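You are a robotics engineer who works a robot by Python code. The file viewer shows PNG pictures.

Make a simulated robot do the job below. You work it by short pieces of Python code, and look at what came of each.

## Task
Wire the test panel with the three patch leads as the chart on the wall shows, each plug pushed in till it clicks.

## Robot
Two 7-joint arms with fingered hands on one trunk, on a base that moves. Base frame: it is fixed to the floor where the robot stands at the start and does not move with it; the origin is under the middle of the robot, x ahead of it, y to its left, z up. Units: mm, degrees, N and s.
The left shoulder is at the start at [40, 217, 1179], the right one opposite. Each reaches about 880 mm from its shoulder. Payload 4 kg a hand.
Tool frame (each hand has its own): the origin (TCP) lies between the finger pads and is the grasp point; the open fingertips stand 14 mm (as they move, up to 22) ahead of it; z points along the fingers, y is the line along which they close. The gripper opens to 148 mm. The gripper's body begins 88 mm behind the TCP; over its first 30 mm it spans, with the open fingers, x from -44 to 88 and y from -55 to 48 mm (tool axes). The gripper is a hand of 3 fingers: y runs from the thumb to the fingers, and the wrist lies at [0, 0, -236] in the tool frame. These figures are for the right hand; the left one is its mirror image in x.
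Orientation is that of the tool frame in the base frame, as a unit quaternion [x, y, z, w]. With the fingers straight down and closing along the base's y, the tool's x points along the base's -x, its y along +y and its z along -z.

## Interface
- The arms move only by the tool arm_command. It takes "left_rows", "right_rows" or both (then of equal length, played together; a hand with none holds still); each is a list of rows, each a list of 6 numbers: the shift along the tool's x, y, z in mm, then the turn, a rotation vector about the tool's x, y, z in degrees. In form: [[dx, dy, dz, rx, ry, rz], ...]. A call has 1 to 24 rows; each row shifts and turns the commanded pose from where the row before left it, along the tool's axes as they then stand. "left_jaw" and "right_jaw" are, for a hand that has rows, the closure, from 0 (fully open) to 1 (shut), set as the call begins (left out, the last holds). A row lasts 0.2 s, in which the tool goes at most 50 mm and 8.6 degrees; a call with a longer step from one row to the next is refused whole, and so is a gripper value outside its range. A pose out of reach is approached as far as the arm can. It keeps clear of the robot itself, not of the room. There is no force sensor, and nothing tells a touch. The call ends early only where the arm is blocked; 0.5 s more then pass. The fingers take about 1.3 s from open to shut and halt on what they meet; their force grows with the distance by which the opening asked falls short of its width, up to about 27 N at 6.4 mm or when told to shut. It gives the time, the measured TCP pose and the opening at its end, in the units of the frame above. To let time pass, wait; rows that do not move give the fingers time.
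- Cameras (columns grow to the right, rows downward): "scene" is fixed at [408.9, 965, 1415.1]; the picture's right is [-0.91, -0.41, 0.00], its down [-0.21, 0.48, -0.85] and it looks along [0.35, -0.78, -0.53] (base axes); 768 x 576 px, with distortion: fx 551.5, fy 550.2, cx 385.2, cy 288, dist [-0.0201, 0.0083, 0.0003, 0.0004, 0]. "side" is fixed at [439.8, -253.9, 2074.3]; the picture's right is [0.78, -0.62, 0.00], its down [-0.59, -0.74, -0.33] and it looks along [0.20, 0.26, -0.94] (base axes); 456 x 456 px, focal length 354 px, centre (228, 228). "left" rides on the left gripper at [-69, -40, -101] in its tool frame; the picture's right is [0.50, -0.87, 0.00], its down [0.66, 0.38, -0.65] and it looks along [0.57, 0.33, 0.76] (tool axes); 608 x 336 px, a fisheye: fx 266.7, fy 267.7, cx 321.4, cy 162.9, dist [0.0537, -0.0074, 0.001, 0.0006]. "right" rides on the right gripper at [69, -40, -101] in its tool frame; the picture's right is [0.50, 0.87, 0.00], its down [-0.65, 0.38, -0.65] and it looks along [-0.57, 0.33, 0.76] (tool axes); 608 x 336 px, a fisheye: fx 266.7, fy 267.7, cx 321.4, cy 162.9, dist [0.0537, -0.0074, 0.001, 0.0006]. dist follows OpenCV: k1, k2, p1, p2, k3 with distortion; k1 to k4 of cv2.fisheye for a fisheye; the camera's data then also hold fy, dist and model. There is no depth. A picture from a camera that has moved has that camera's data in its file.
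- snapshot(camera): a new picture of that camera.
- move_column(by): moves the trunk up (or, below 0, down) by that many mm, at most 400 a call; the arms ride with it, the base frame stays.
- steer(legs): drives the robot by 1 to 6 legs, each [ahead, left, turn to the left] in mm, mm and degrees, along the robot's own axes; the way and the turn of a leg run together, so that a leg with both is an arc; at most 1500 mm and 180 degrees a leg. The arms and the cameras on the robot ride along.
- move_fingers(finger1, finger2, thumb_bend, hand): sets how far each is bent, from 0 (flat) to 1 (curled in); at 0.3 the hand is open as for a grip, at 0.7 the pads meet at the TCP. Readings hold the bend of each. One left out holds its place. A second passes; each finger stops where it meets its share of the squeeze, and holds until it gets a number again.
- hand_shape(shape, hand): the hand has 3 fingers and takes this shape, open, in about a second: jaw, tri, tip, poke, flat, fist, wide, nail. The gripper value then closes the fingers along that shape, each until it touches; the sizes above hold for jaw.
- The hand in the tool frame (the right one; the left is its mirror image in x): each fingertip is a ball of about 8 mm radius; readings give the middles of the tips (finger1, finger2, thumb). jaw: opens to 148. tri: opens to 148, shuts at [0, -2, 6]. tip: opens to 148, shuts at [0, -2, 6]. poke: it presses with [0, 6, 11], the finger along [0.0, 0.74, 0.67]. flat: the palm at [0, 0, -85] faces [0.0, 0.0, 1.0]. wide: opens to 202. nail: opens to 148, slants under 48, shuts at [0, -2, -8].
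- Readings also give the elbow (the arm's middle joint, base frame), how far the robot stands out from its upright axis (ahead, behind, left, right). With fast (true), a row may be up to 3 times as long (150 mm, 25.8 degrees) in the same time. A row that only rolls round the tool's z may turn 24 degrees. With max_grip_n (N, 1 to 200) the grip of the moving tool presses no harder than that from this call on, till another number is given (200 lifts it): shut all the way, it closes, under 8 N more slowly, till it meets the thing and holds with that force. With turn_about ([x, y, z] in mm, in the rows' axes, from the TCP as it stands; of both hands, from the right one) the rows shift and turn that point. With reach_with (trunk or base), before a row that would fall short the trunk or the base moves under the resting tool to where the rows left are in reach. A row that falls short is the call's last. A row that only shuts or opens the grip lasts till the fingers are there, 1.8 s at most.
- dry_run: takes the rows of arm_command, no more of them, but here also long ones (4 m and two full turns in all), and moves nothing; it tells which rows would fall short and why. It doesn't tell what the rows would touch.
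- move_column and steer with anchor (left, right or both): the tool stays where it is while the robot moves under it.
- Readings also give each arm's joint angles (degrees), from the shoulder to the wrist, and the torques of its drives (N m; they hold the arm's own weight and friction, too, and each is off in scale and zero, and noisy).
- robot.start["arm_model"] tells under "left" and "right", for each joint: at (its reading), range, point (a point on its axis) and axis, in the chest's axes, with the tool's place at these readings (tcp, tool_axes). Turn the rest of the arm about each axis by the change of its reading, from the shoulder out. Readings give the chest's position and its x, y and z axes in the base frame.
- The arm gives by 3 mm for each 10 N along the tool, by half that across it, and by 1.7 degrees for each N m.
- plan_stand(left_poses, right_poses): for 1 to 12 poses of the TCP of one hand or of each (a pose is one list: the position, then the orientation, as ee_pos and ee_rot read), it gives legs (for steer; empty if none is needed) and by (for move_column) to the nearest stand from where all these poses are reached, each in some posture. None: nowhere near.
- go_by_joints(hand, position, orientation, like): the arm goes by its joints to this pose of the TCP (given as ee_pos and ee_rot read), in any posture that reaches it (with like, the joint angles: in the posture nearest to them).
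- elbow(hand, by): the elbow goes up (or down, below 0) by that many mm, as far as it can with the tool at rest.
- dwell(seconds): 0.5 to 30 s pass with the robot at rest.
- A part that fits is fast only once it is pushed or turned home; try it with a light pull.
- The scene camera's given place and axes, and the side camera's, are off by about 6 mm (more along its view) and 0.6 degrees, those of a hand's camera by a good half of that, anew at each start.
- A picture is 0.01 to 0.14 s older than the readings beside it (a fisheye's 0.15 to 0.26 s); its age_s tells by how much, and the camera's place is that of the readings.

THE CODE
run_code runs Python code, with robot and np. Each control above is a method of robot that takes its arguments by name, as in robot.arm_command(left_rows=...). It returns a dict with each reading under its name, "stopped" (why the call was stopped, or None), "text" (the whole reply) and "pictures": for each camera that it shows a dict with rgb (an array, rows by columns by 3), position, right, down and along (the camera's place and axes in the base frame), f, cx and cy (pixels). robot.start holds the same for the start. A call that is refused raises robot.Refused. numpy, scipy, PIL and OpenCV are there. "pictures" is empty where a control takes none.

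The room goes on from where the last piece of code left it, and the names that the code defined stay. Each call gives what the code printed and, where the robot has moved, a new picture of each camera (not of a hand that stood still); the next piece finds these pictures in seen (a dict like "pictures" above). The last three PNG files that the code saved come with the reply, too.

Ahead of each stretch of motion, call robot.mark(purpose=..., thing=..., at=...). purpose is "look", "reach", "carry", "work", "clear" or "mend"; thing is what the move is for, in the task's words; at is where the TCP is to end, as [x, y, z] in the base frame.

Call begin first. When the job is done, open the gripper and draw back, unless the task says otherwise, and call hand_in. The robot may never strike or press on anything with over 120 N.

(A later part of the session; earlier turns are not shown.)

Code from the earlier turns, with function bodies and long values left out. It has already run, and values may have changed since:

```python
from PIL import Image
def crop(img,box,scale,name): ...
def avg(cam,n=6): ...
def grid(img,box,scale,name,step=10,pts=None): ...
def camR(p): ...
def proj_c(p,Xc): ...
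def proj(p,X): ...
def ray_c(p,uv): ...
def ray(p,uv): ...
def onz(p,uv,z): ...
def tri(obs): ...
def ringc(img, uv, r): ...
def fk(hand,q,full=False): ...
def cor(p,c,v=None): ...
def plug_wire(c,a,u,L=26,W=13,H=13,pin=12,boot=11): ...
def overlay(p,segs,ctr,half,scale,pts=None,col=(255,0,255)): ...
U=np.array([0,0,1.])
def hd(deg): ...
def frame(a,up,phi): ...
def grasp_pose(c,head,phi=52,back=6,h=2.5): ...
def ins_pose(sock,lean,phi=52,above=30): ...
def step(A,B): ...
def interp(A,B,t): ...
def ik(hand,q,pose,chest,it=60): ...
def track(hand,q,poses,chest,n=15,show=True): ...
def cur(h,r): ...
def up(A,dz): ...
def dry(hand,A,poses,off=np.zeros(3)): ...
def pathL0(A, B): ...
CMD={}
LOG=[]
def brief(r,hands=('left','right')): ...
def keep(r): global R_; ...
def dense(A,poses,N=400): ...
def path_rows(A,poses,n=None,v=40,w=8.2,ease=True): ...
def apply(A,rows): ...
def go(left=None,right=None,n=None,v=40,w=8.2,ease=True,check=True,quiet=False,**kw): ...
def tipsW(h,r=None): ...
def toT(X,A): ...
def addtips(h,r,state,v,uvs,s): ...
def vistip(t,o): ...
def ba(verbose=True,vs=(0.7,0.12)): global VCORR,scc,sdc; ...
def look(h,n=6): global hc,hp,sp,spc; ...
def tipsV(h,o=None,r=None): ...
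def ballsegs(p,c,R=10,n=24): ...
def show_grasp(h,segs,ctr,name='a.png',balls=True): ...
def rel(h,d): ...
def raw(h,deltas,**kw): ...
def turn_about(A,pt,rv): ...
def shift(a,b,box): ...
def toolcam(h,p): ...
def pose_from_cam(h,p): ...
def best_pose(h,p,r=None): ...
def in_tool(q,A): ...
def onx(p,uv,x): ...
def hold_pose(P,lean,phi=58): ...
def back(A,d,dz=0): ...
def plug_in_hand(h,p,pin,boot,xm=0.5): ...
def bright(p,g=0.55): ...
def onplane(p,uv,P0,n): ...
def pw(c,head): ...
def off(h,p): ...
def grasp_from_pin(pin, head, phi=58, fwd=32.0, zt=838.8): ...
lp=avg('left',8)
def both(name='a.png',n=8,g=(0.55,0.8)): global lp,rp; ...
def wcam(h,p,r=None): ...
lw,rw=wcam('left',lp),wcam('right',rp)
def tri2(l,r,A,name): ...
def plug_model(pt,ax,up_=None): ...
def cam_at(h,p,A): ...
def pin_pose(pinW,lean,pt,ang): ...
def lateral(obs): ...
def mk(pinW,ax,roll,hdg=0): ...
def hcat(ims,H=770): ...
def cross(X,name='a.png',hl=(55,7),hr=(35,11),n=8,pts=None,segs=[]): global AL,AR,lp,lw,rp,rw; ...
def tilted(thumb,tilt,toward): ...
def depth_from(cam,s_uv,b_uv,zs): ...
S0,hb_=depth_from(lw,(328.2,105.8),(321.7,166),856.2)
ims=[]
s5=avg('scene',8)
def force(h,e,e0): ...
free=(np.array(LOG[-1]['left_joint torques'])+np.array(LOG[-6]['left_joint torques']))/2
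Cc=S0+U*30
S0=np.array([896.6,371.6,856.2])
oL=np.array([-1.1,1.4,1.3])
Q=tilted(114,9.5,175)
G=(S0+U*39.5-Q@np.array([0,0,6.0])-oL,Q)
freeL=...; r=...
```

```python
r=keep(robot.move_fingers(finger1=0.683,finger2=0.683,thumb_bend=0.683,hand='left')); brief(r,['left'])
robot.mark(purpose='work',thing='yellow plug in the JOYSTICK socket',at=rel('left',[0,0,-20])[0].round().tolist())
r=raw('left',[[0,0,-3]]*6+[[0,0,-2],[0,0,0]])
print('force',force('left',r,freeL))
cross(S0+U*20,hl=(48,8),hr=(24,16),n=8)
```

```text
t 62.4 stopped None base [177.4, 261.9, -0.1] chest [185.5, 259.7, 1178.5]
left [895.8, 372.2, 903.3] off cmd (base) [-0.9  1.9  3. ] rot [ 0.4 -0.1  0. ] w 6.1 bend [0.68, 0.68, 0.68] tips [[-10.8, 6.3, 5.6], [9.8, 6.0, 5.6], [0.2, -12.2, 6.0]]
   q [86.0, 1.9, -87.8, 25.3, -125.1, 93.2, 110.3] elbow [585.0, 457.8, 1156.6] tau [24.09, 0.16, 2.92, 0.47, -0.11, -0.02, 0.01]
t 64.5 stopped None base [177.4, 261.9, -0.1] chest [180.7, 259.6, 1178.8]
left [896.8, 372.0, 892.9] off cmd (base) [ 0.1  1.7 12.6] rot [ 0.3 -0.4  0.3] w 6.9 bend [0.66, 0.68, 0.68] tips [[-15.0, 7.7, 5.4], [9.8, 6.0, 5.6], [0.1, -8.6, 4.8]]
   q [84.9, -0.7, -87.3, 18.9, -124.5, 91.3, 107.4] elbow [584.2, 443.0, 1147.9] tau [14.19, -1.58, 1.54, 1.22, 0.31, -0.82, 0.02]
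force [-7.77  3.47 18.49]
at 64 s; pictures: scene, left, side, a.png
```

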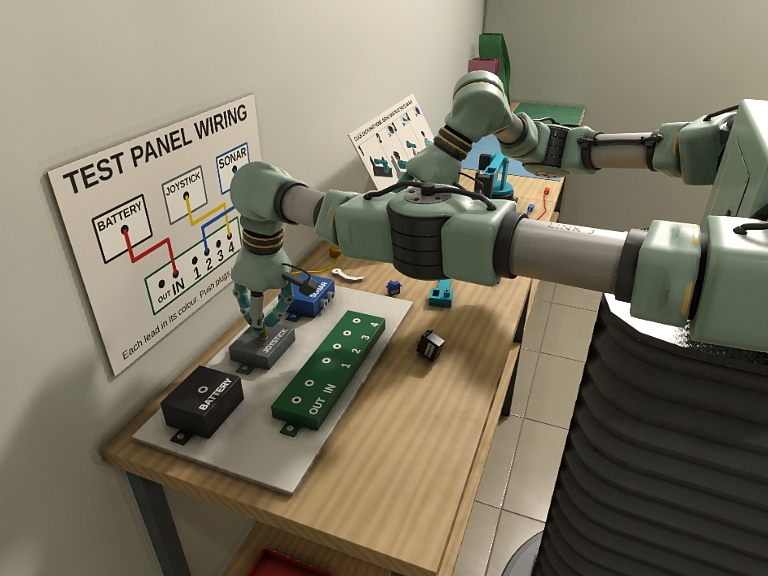

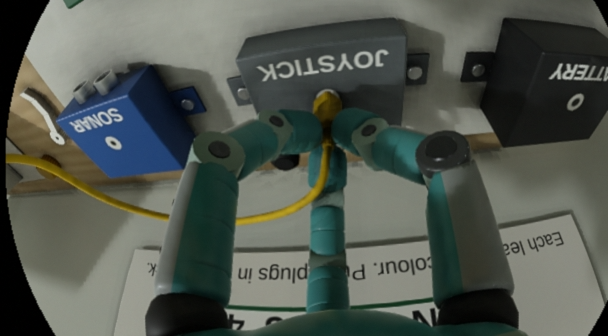

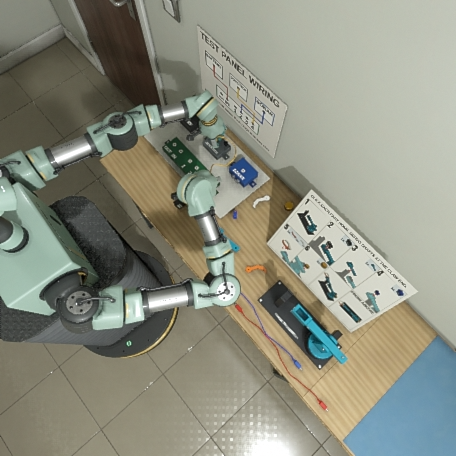

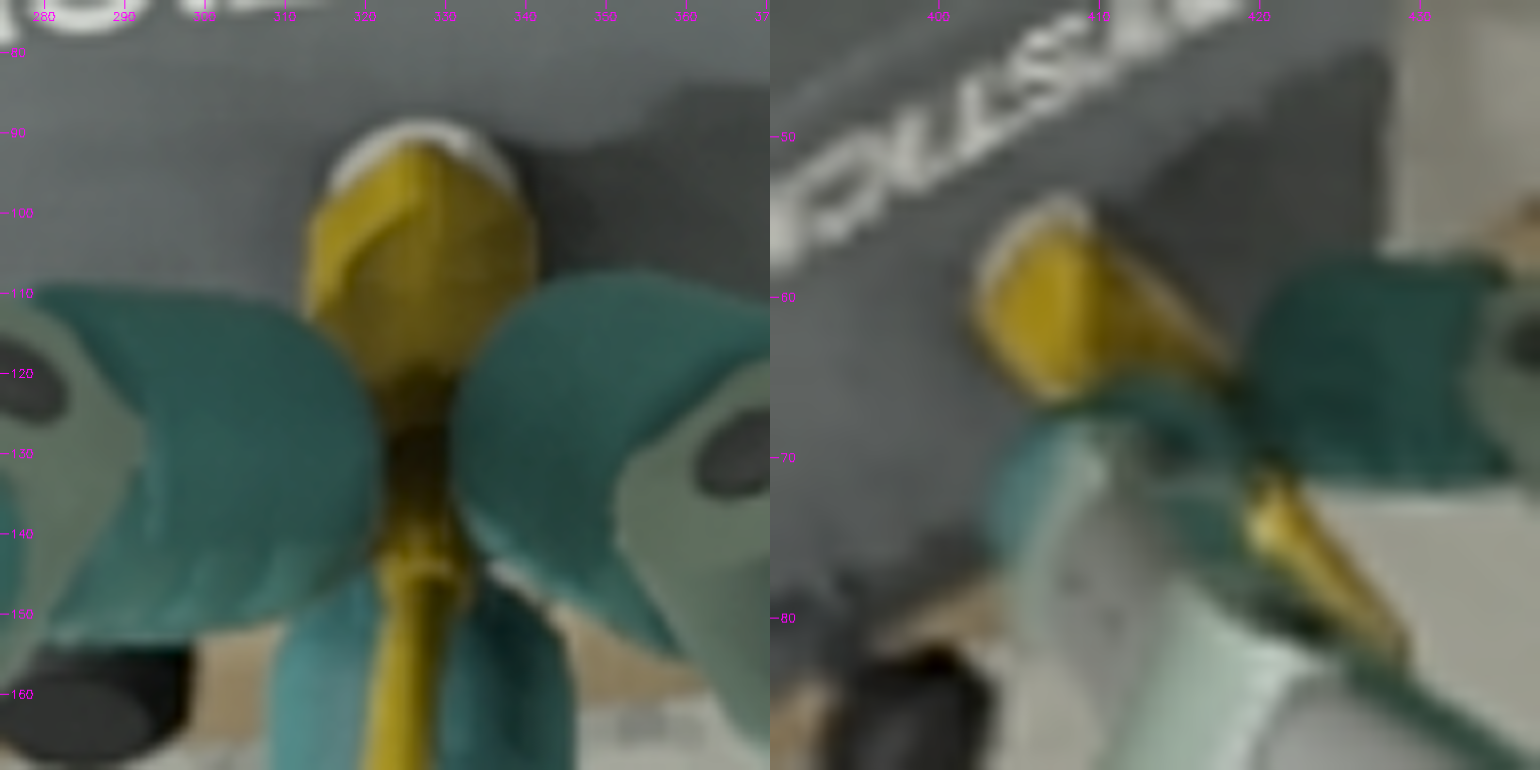

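```python
robot.mark(purpose='work',thing='yellow plug in the JOYSTICK socket',at=rel('left',[0,0,-7])[0].round().tolist())
r=raw('left',[[-0.3,0.1,-2.33]]*3+[[0,0,0]])
print('force',force('left',r,freeL))
cross(S0+U*20,hl=(48,8),hr=(24,16),n=8)
```

```text
t 65.9 stopped None base [177.3, 261.9, -0.1] chest [182.9, 260.7, 1178.9]
left [894.6, 371.8, 874.7] off cmd (base) [-1.2  1.2  1.4] rot [0.5 0.  0.1] w 7.0 bend [0.67, 0.66, 0.67] tips [[-11.6, 8.5, 5.8], [12.9, 6.9, 7.2], [0.0, -11.0, 3.8]]
   q [83.4, -0.7, -87.2, 19.1, -124.4, 90.1, 108.1] elbow [582.7, 441.3, 1141.1] tau [26.77, -1.31, 3.06, 1.27, 0.0, -1.63, 0.02]
force [-8.27  3.01  0.4 ]
at 66 s; pictures: scene, left, side, a.png
```

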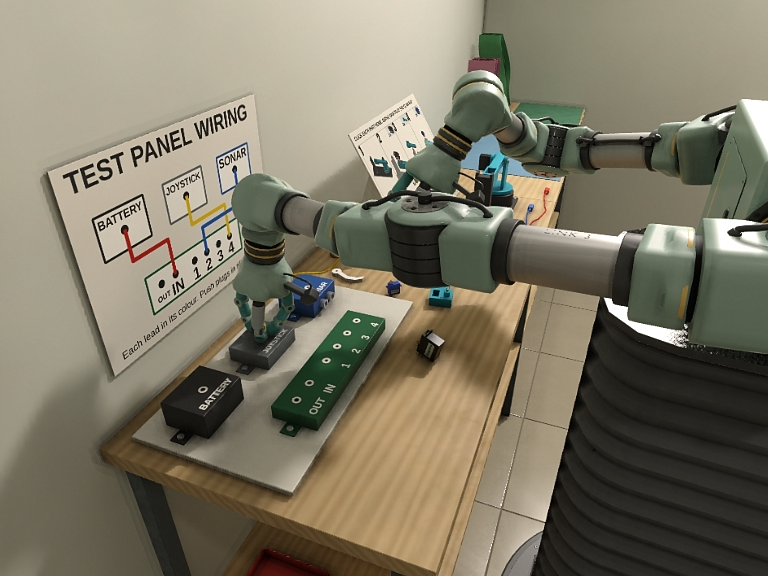

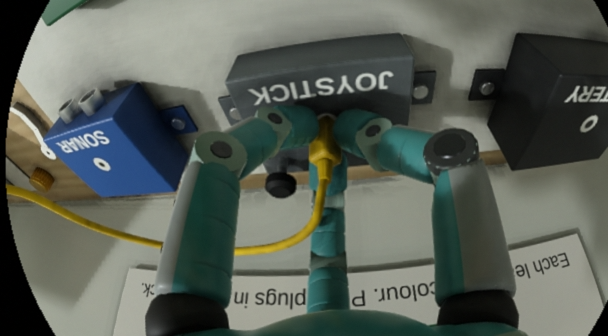

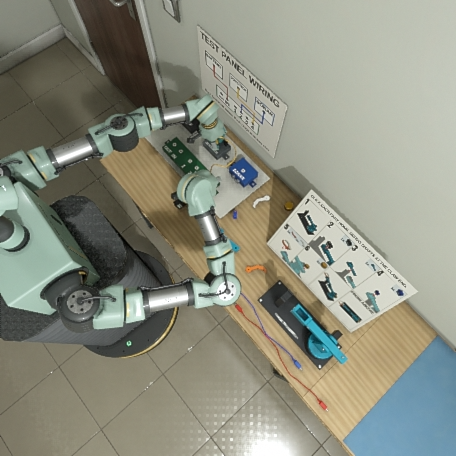

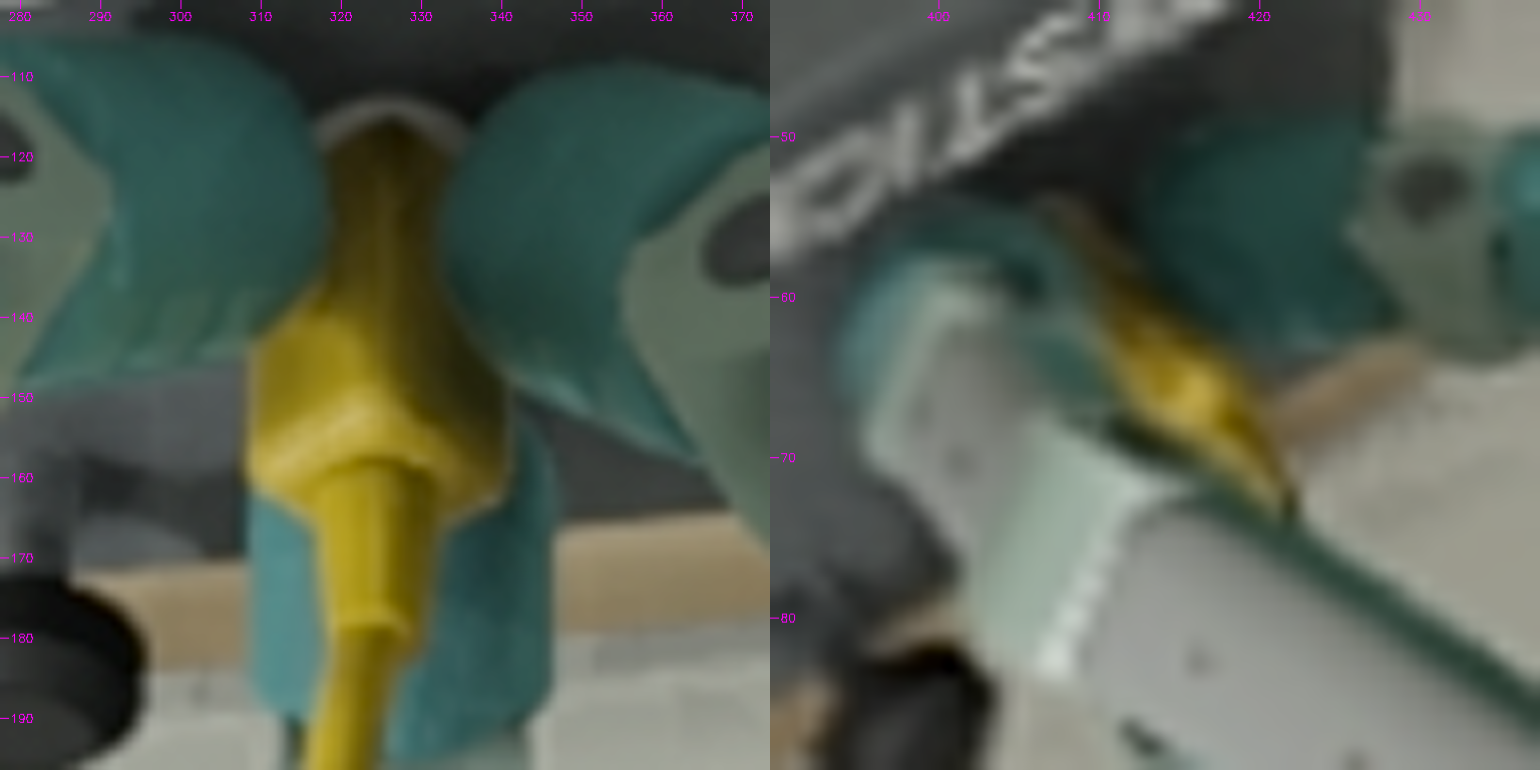

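```python
S1,hb_=depth_from(lw,(326.2,122.6),(324.2,180.6),856.2)
ims=[]
for g in(hb_-34.5,0):
    sg=mk(S1+U*(g-15.5),-U,10,122); P=[S1+7.15*hd(t) for t in range(0,361,15)]; sg+=list(zip(P[:-1],P[1:]))
    ims.append(overlay(lw,sg,S1+U*18,45,9))
Image.fromarray(hcat(ims)).save('a.png')
```

```text
socket [896.91 372.04 856.2 ] boot end height 38.1 gap 3.6 side offset [-0.1 -1.7  0. ]
at 66 s; pictures: a.png
```

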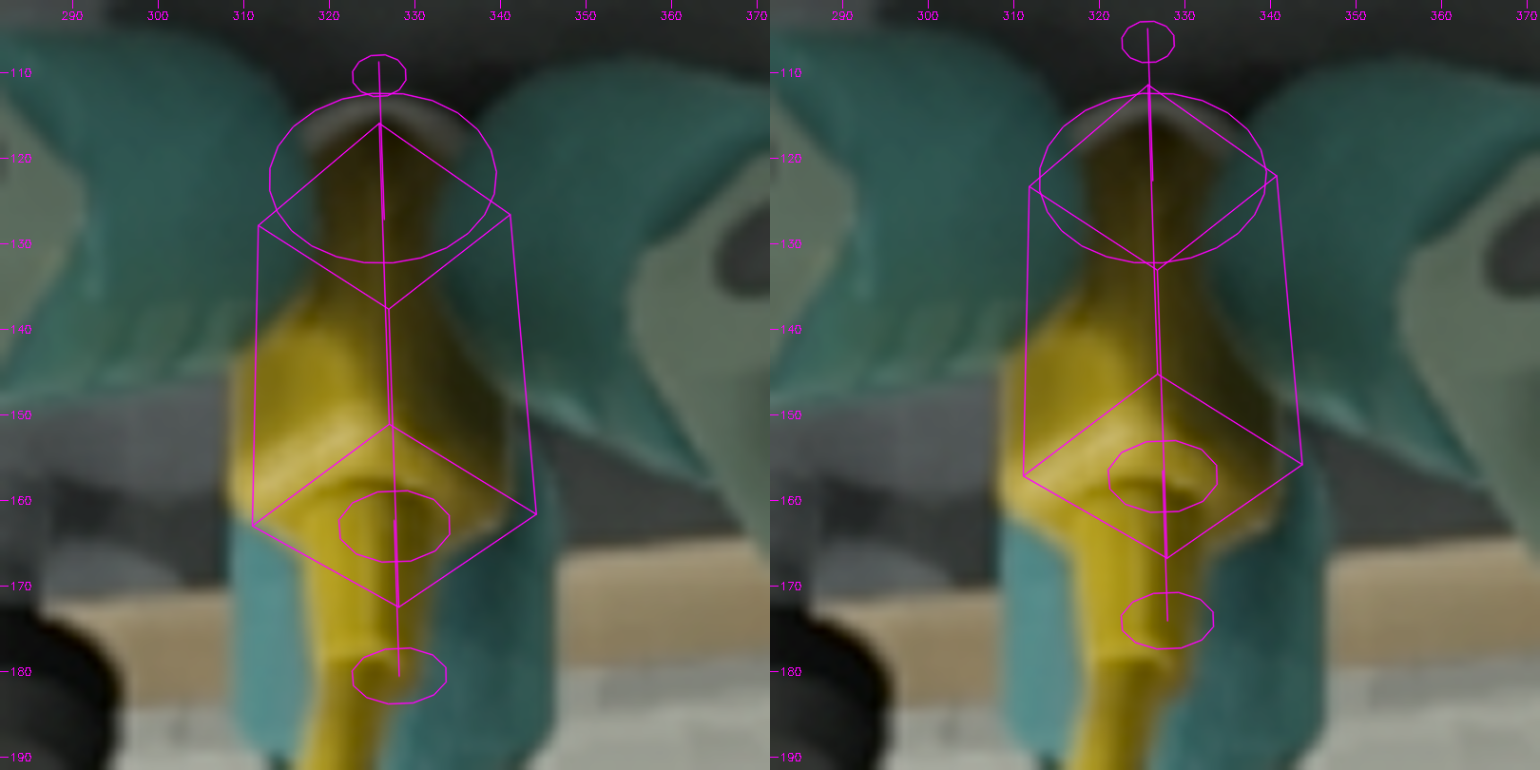

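```python
print(R_['text'])
cross(S0)
sp=avg('scene',4); Image.fromarray(sp['rgb']).resize((1536,1152),Image.LANCZOS).save('b.png')
Image.fromarray(np.vstack([lp['rgb'],rp['rgb']])).resize((1216,1344),Image.LANCZOS).save('c.png')
```

```text
t: 65.9
left_ee_pos: [894.6, 371.8, 874.7]
left_ee_rot: [0.975, 0.208, 0.08, 0.02]
left_grip_width: 7.0
left_shape: fingers
left_bend: [0.67, 0.66, 0.67]
left_fingertips: [[-11.6, 8.5, 5.8], [12.9, 6.9, 7.2], [0.0, -11.0, 3.8]]
left_joint angles: [83.4, -0.7, -87.2, 19.1, -124.4, 90.1, 108.1]
left_joint torques: [26.77, -1.31, 3.06, 1.27, 0.0, -1.63, 0.02]
left_elbow: [582.7, 441.3, 1141.1]
right_ee_pos: [724.3, 193.5, 1015.5]
right_ee_rot: [0.406, 0.871, 0.252, 0.117]
right_grip_width: 14.6
right_shape: fingers
right_bend: [0.66, 0.66, 0.63]
right_fingertips: [[12.5, 6.7, 8.0], [-12.0, 5.7, 7.6], [0.4, -20.9, 5.8]]
right_joint angles: [70.5, 29.7, -55.0, 112.6, -152.0, 111.9, 173.9]
right_joint torques: [17.18, 0.54, 6.69, 1.13, -0.09, -0.45, -0.08]
right_elbow: [531.9, -115.9, 1087.5]
left joints allow a turn about the tool's z of: [280.0, -70.0]
trunk travel left (down, up): [-350.0, 156.0]
robot x, y, heading: [177.3, 261.9, -0.1]
stands out: [767.0, 276.0, 276.0, 452.0]
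chest position: [182.9, 260.7, 1178.9]
chest axes: [[1.0, -0.0041, -0.0041], [0.0041, 1.0, 0.0], [0.0041, 0.0, 1.0]]
at 66 s; pictures: a.png, b.png, c.png
```

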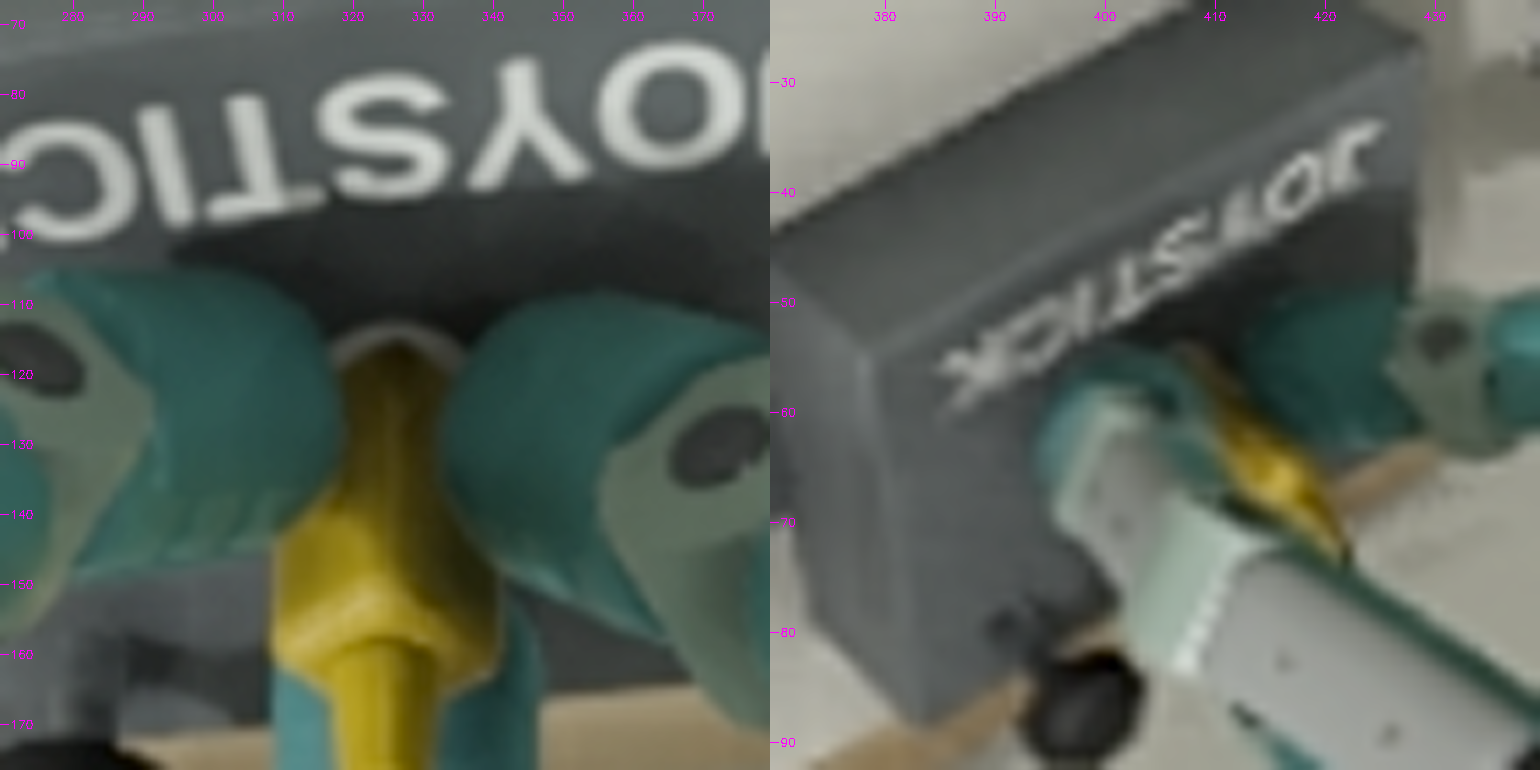

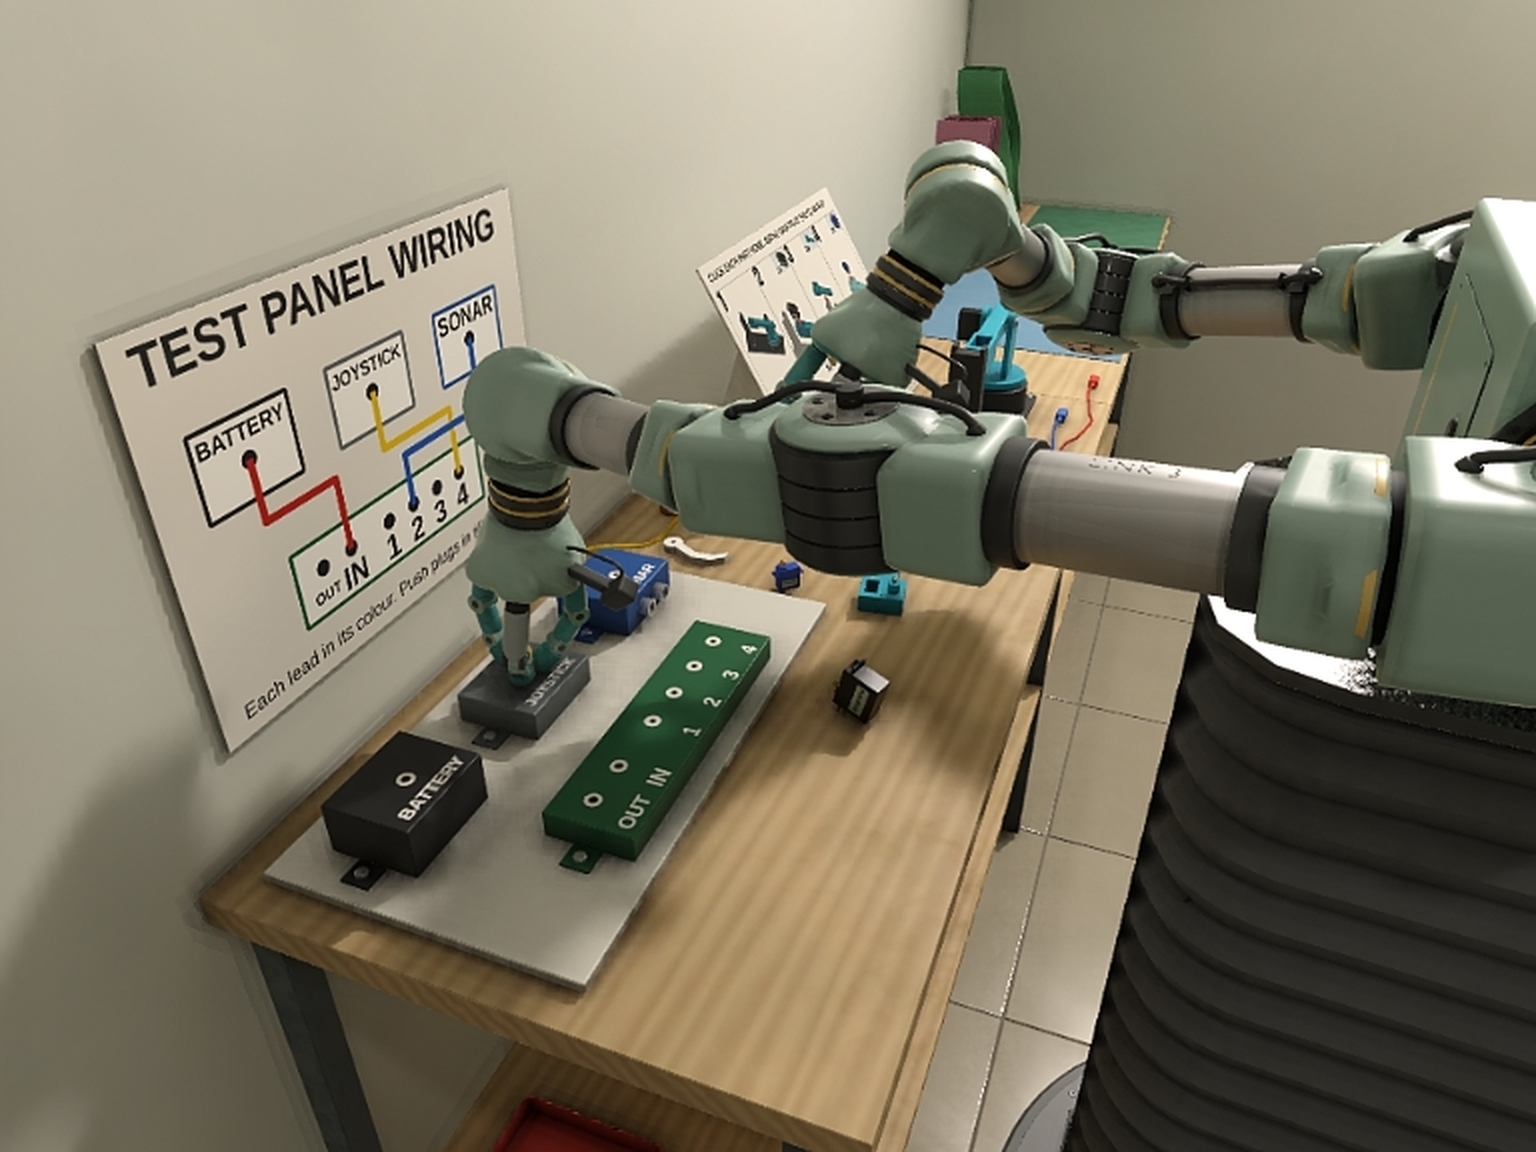

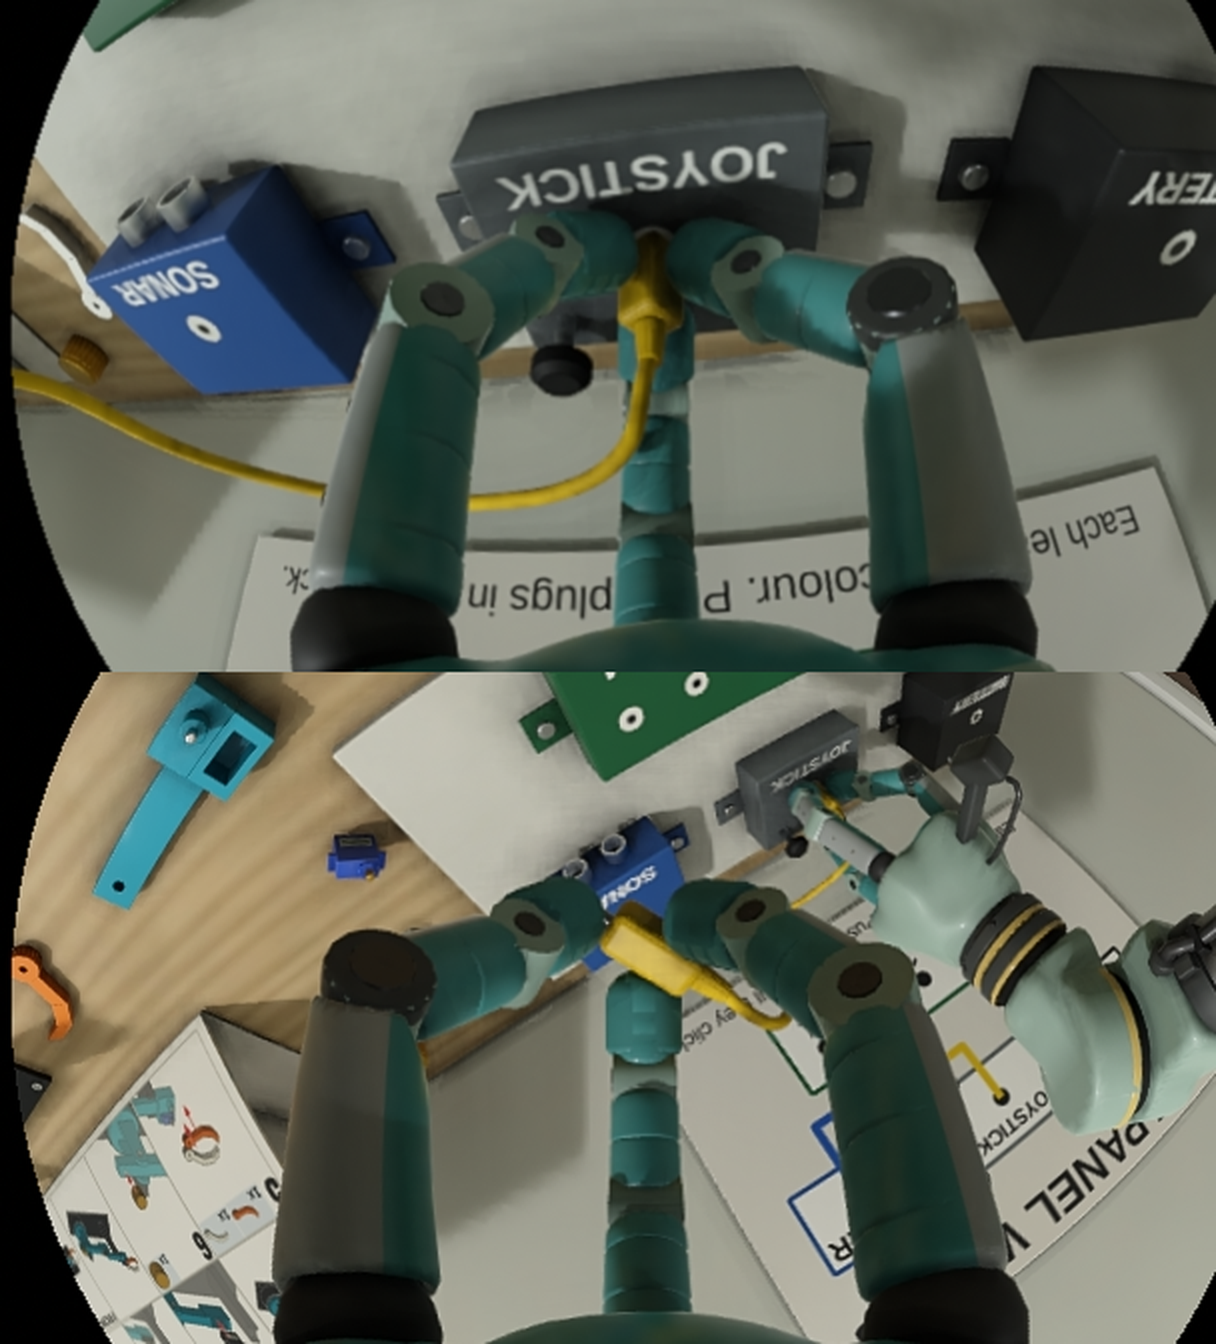

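```python
print(CMD['left'][0], off('left',lp))
PB=np.array([0.3,6.4,6.5])   # pinch point of the pair on the boot, tool frame
def boot_pose(S,h,lean,tilt):
    Q=frame(-U,hd(lean),90-tilt); return np.array(S,float)+U*h-Q@PB,Q
B=boot_pose(S0,36,132,20)
print(B[0], track('left',R_['left_joint angles'],[B],np.array(R_['chest position'])))
print(dry('left',CMD['left'],[B]))
```

```text
[895.81 370.59 873.33] [-1.2   1.37  1.95]
left [891. 378. 896.] q [  80.   14.  -77.   42. -121.   85.  133.] err 0.1 worst 0.2 elbow [ 576.  537. 1126.] wrist [ 837.  438. 1118.]
[890.87 377.52 896.12] [  80.12   13.73  -77.17   41.53 -121.06   84.61  133.04]
every row is in reach
left fingertips at the last pose, as now bent (base frame): [[888.0, 365.0, 895.0], [906.0, 381.0, 894.0], [884.0, 386.0, 891.0]]
at 66 s; pictures: scene, side
```

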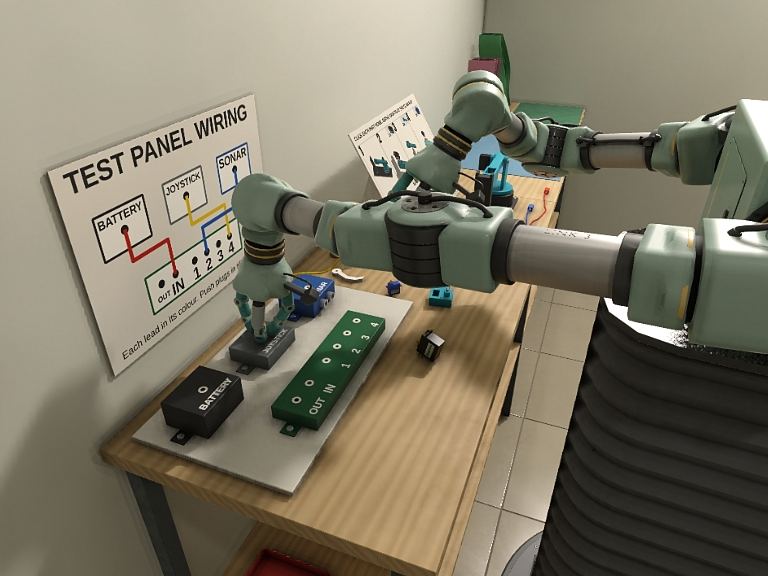

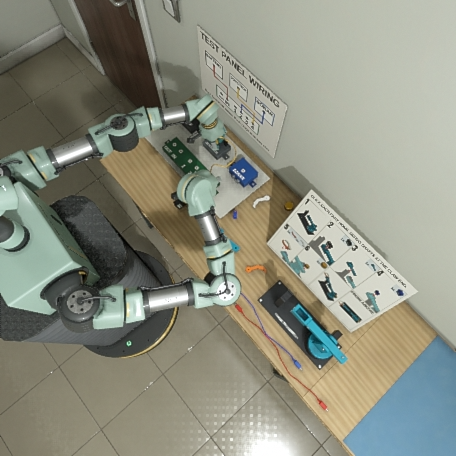

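```python
o=np.array([-0.5,1.0,2.0])
B=boot_pose(S0,36.5,132,20); Bc=(B[0]-o,B[1])
robot.mark(purpose='mend',thing='yellow plug in the JOYSTICK socket',at=Bc[0].round().tolist())
rows=[[0]*6]+[np.round(x,3).tolist() for x in path_rows(CMD['left'],[Bc],None,8,6)]
r=keep(robot.arm_command(left_rows=rows,left_jaw=0.8)); CMD['left']=apply(CMD['left'],rows); brief(r,['left'])
freeL=R_['left_joint torques']
cross(S0+U*15,hl=(55,7),hr=(25,15),n=10)
print(off('left',lp))
```

```text
t 68.5 stopped None base [177.4, 261.9, -0.1] chest [184.8, 259.9, 1179.4]
left [890.1, 378.4, 897.7] off cmd (base) [-1.3  1.9  3.1] rot [ 0.3 -0.4  0.2] w 29.8 bend [0.62, 0.62, 0.61] tips [[-20.5, 11.9, 6.3], [19.9, 11.0, 6.9], [-0.4, -23.6, 6.4]]
   q [80.3, 17.0, -77.6, 48.4, -122.2, 84.7, 137.3] elbow [574.5, 555.1, 1124.6] tau [22.91, 0.78, 4.9, 1.52, -0.05, -0.18, 0.07]
[-0.95  2.31  3.15]
at 68 s; pictures: scene, left, side, a.png
```

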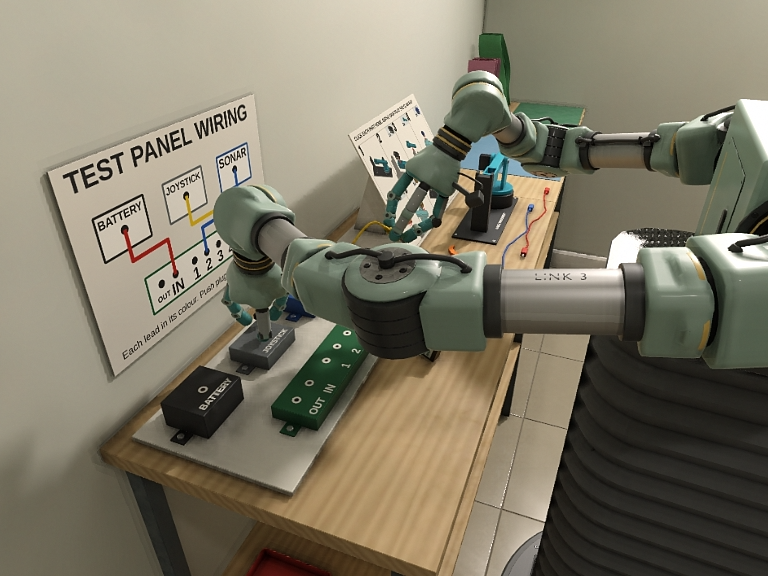

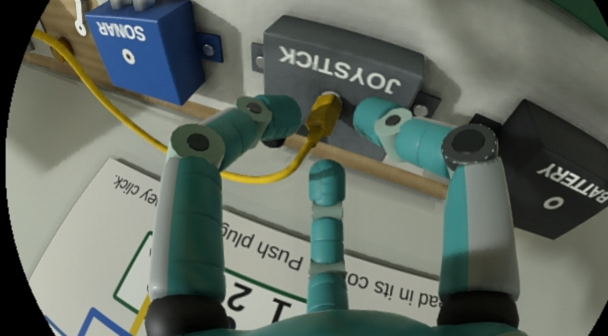

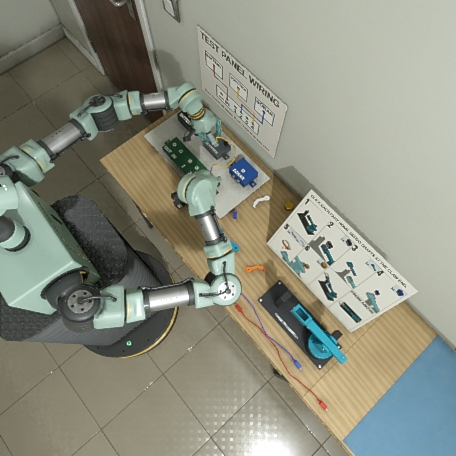

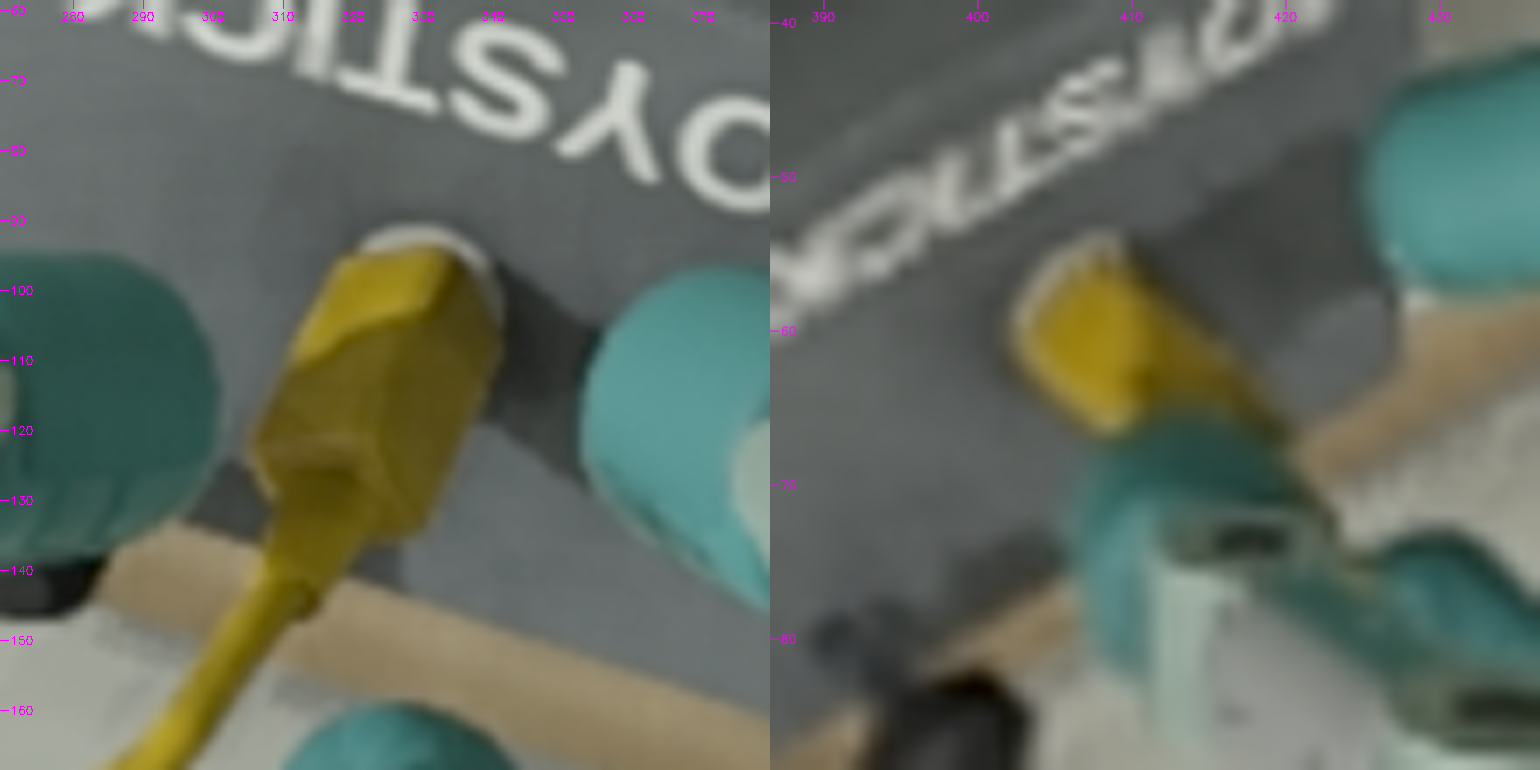

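```python
from scipy.optimize import least_squares
def ring_fit(cam,uvs,z,R=7.15):
    P=np.array([onz(cam,np.array(u,float),z) for u in uvs])
    f=lambda c: np.linalg.norm(P[:,:2]-c,axis=1)-R
    d=(P.mean(0)-cam['position'])[:2]; d/=np.linalg.norm(d)
    s=least_squares(f,P[:,:2].mean(0)+d*4); print('ring',s.x.round(2),'res',s.fun.round(2)); return np.r_[s.x,z]
def circ(C,R,n=24):
    P=[C+R*hd(a) for a in np.linspace(0,360,n+1)]; return list(zip(P[:-1],P[1:]))
Image.fromarray(grid(bright(lp,0.6)['rgb'],(298,84,350,152),16,None,5)).save('b.png')
Sx=ring_fit(lw,[(321.3,94),(325,91.6),(330,90.7),(335,92),(339,95.5),(341,100),(341.3,104)],856.2)
ims=[]
for g in (0,3):
    sg=mk(Sx+U*(g-15.5),-U,0,132)+circ(Sx,7.15)
    ims.append(overlay(lw,sg,Sx+U*17,36,11))
Image.fromarray(hcat(ims)).save('a.png')
```

```text
ring [898.41 370.59] res [-0.31 -0.26  0.13  0.33  0.02 -0.34 -0.19]
at 68 s; pictures: b.png, a.png
```

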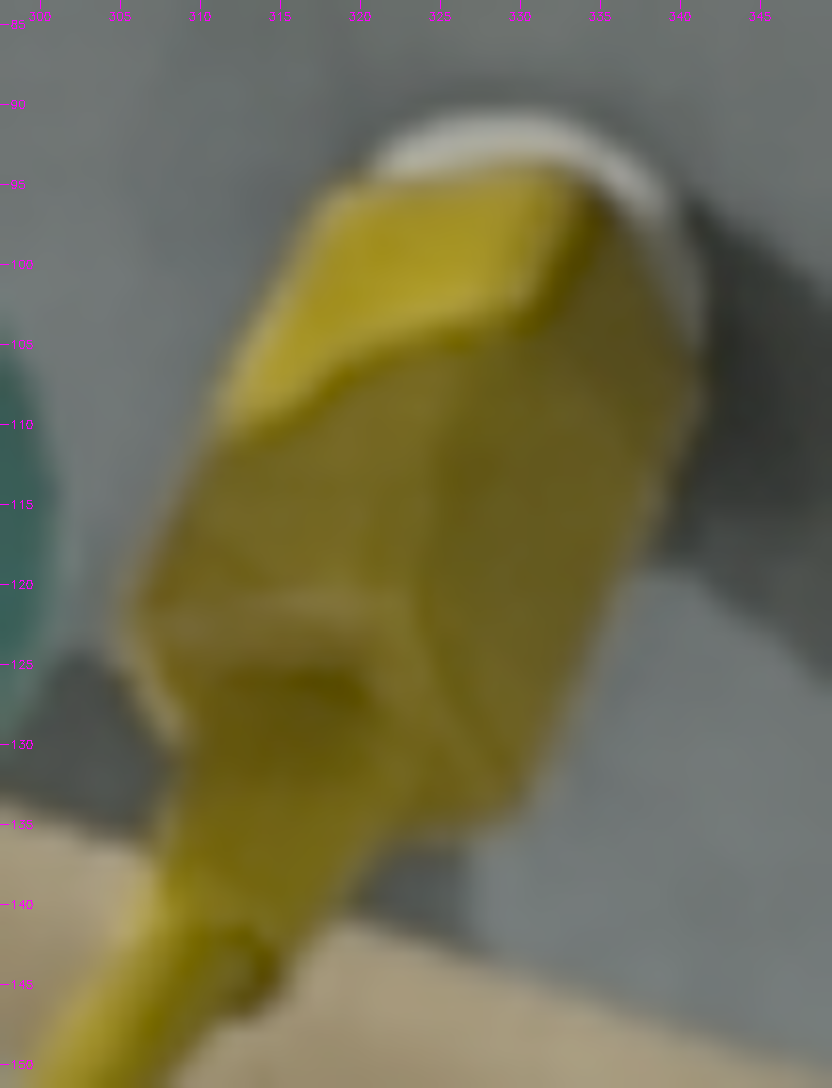

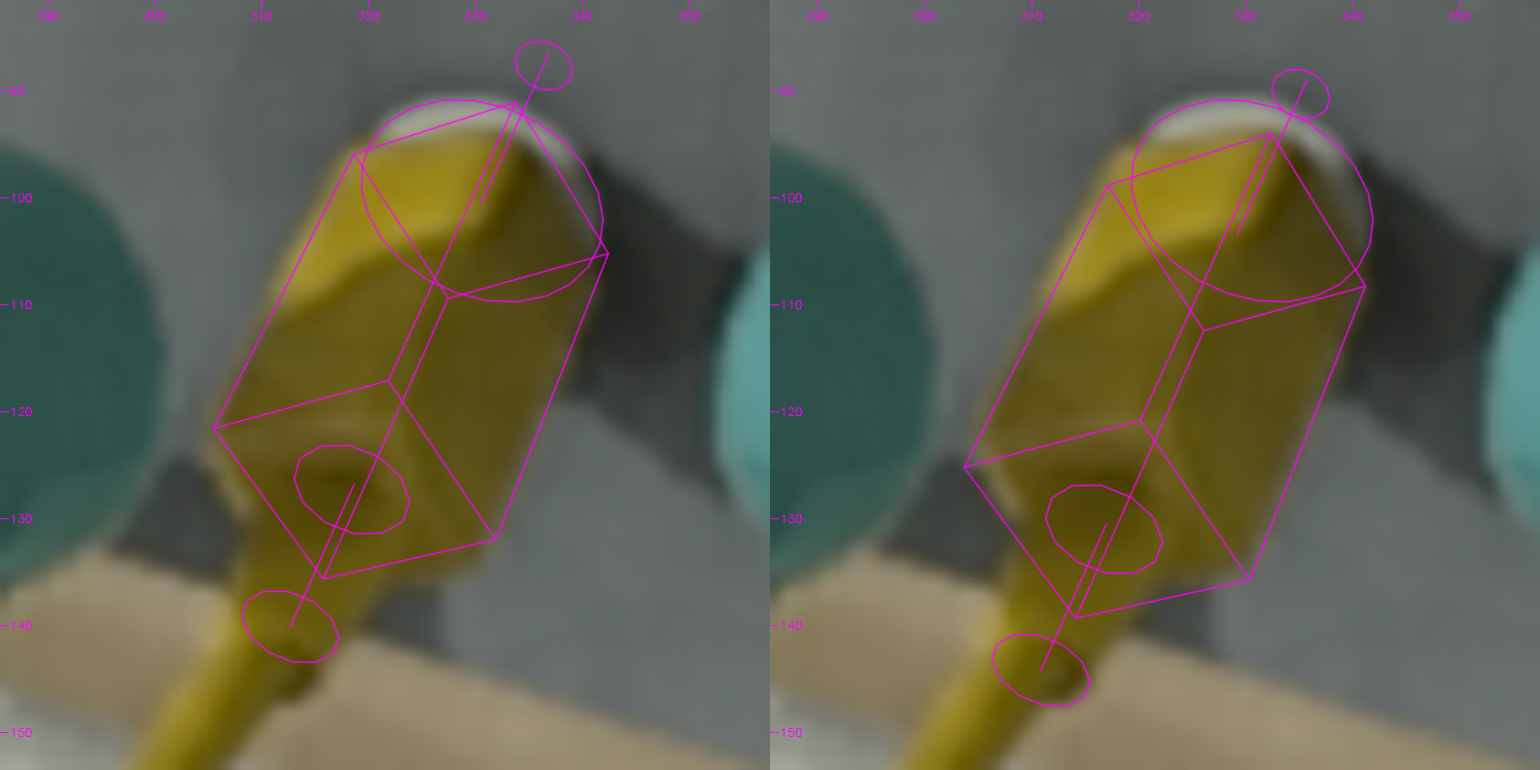

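```python
ref_l=(lp,lw); ref_r=(rp,rw)
Sj=np.array([897.8,370.9,856.2])
A=best_pose('left',lp); Pn=A[0]+A[1]@PB; print('pinch now',Pn, 'boot in tool',toT(Sj+U*33,A))
d=Sj+U*33.8-Pn; print(d)
robot.mark(purpose='work',thing='yellow plug in the JOYSTICK socket',at=(CMD['left'][0]+d-U*15).round().tolist())
raw('left',[d]); freeL=R_['left_joint torques']
r=keep(robot.move_fingers(finger1=0.70,finger2=0.70,hand='left')); brief(r,['left']); print('F',force('left',r,freeL))
cross(S0+U*15,hl=(55,7),hr=(25,15),n=8)
```

```text
pinch now [896.2  372.95 893.86] boot in tool [[ 0.06  7.24 11.77]]
[ 1.6  -2.05 -3.86]
t 70.0 stopped None base [177.4, 261.9, -0.1] chest [184.8, 260.0, 1179.4]
left [891.6, 375.7, 893.4] off cmd (base) [-1.4  1.2  2.6] rot [ 0.4 -0.3  0.2] w 29.8 bend [0.62, 0.62, 0.61] tips [[-20.5, 11.9, 6.3], [19.9, 11.0, 6.9], [-0.4, -23.6, 6.4]]
   q [80.0, 16.1, -77.5, 46.9, -122.1, 84.2, 136.7] elbow [573.3, 547.2, 1124.2] tau [24.14, 0.08, 4.98, 1.17, 0.05, -0.11, -0.03]
t 71.3 stopped None base [177.4, 261.8, -0.2] chest [184.4, 259.4, 1179.4]
left [892.6, 375.8, 895.7] off cmd (base) [-0.4  1.3  4.9] rot [ 0.2 -0.4  0.1] w 12.5 bend [0.69, 0.69, 0.62] tips [[-9.0, 2.4, 7.0], [9.0, 2.7, 6.7], [-0.4, -23.6, 6.4]]
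   q [80.2, 16.1, -77.4, 46.8, -122.0, 84.2, 136.6] elbow [573.1, 547.0, 1124.6] tau [20.76, 1.14, 3.68, 0.51, -0.35, 0.17, -0.04]
F [-0.01 -1.23  4.74]
at 71 s; pictures: scene, left, side, a.png
```

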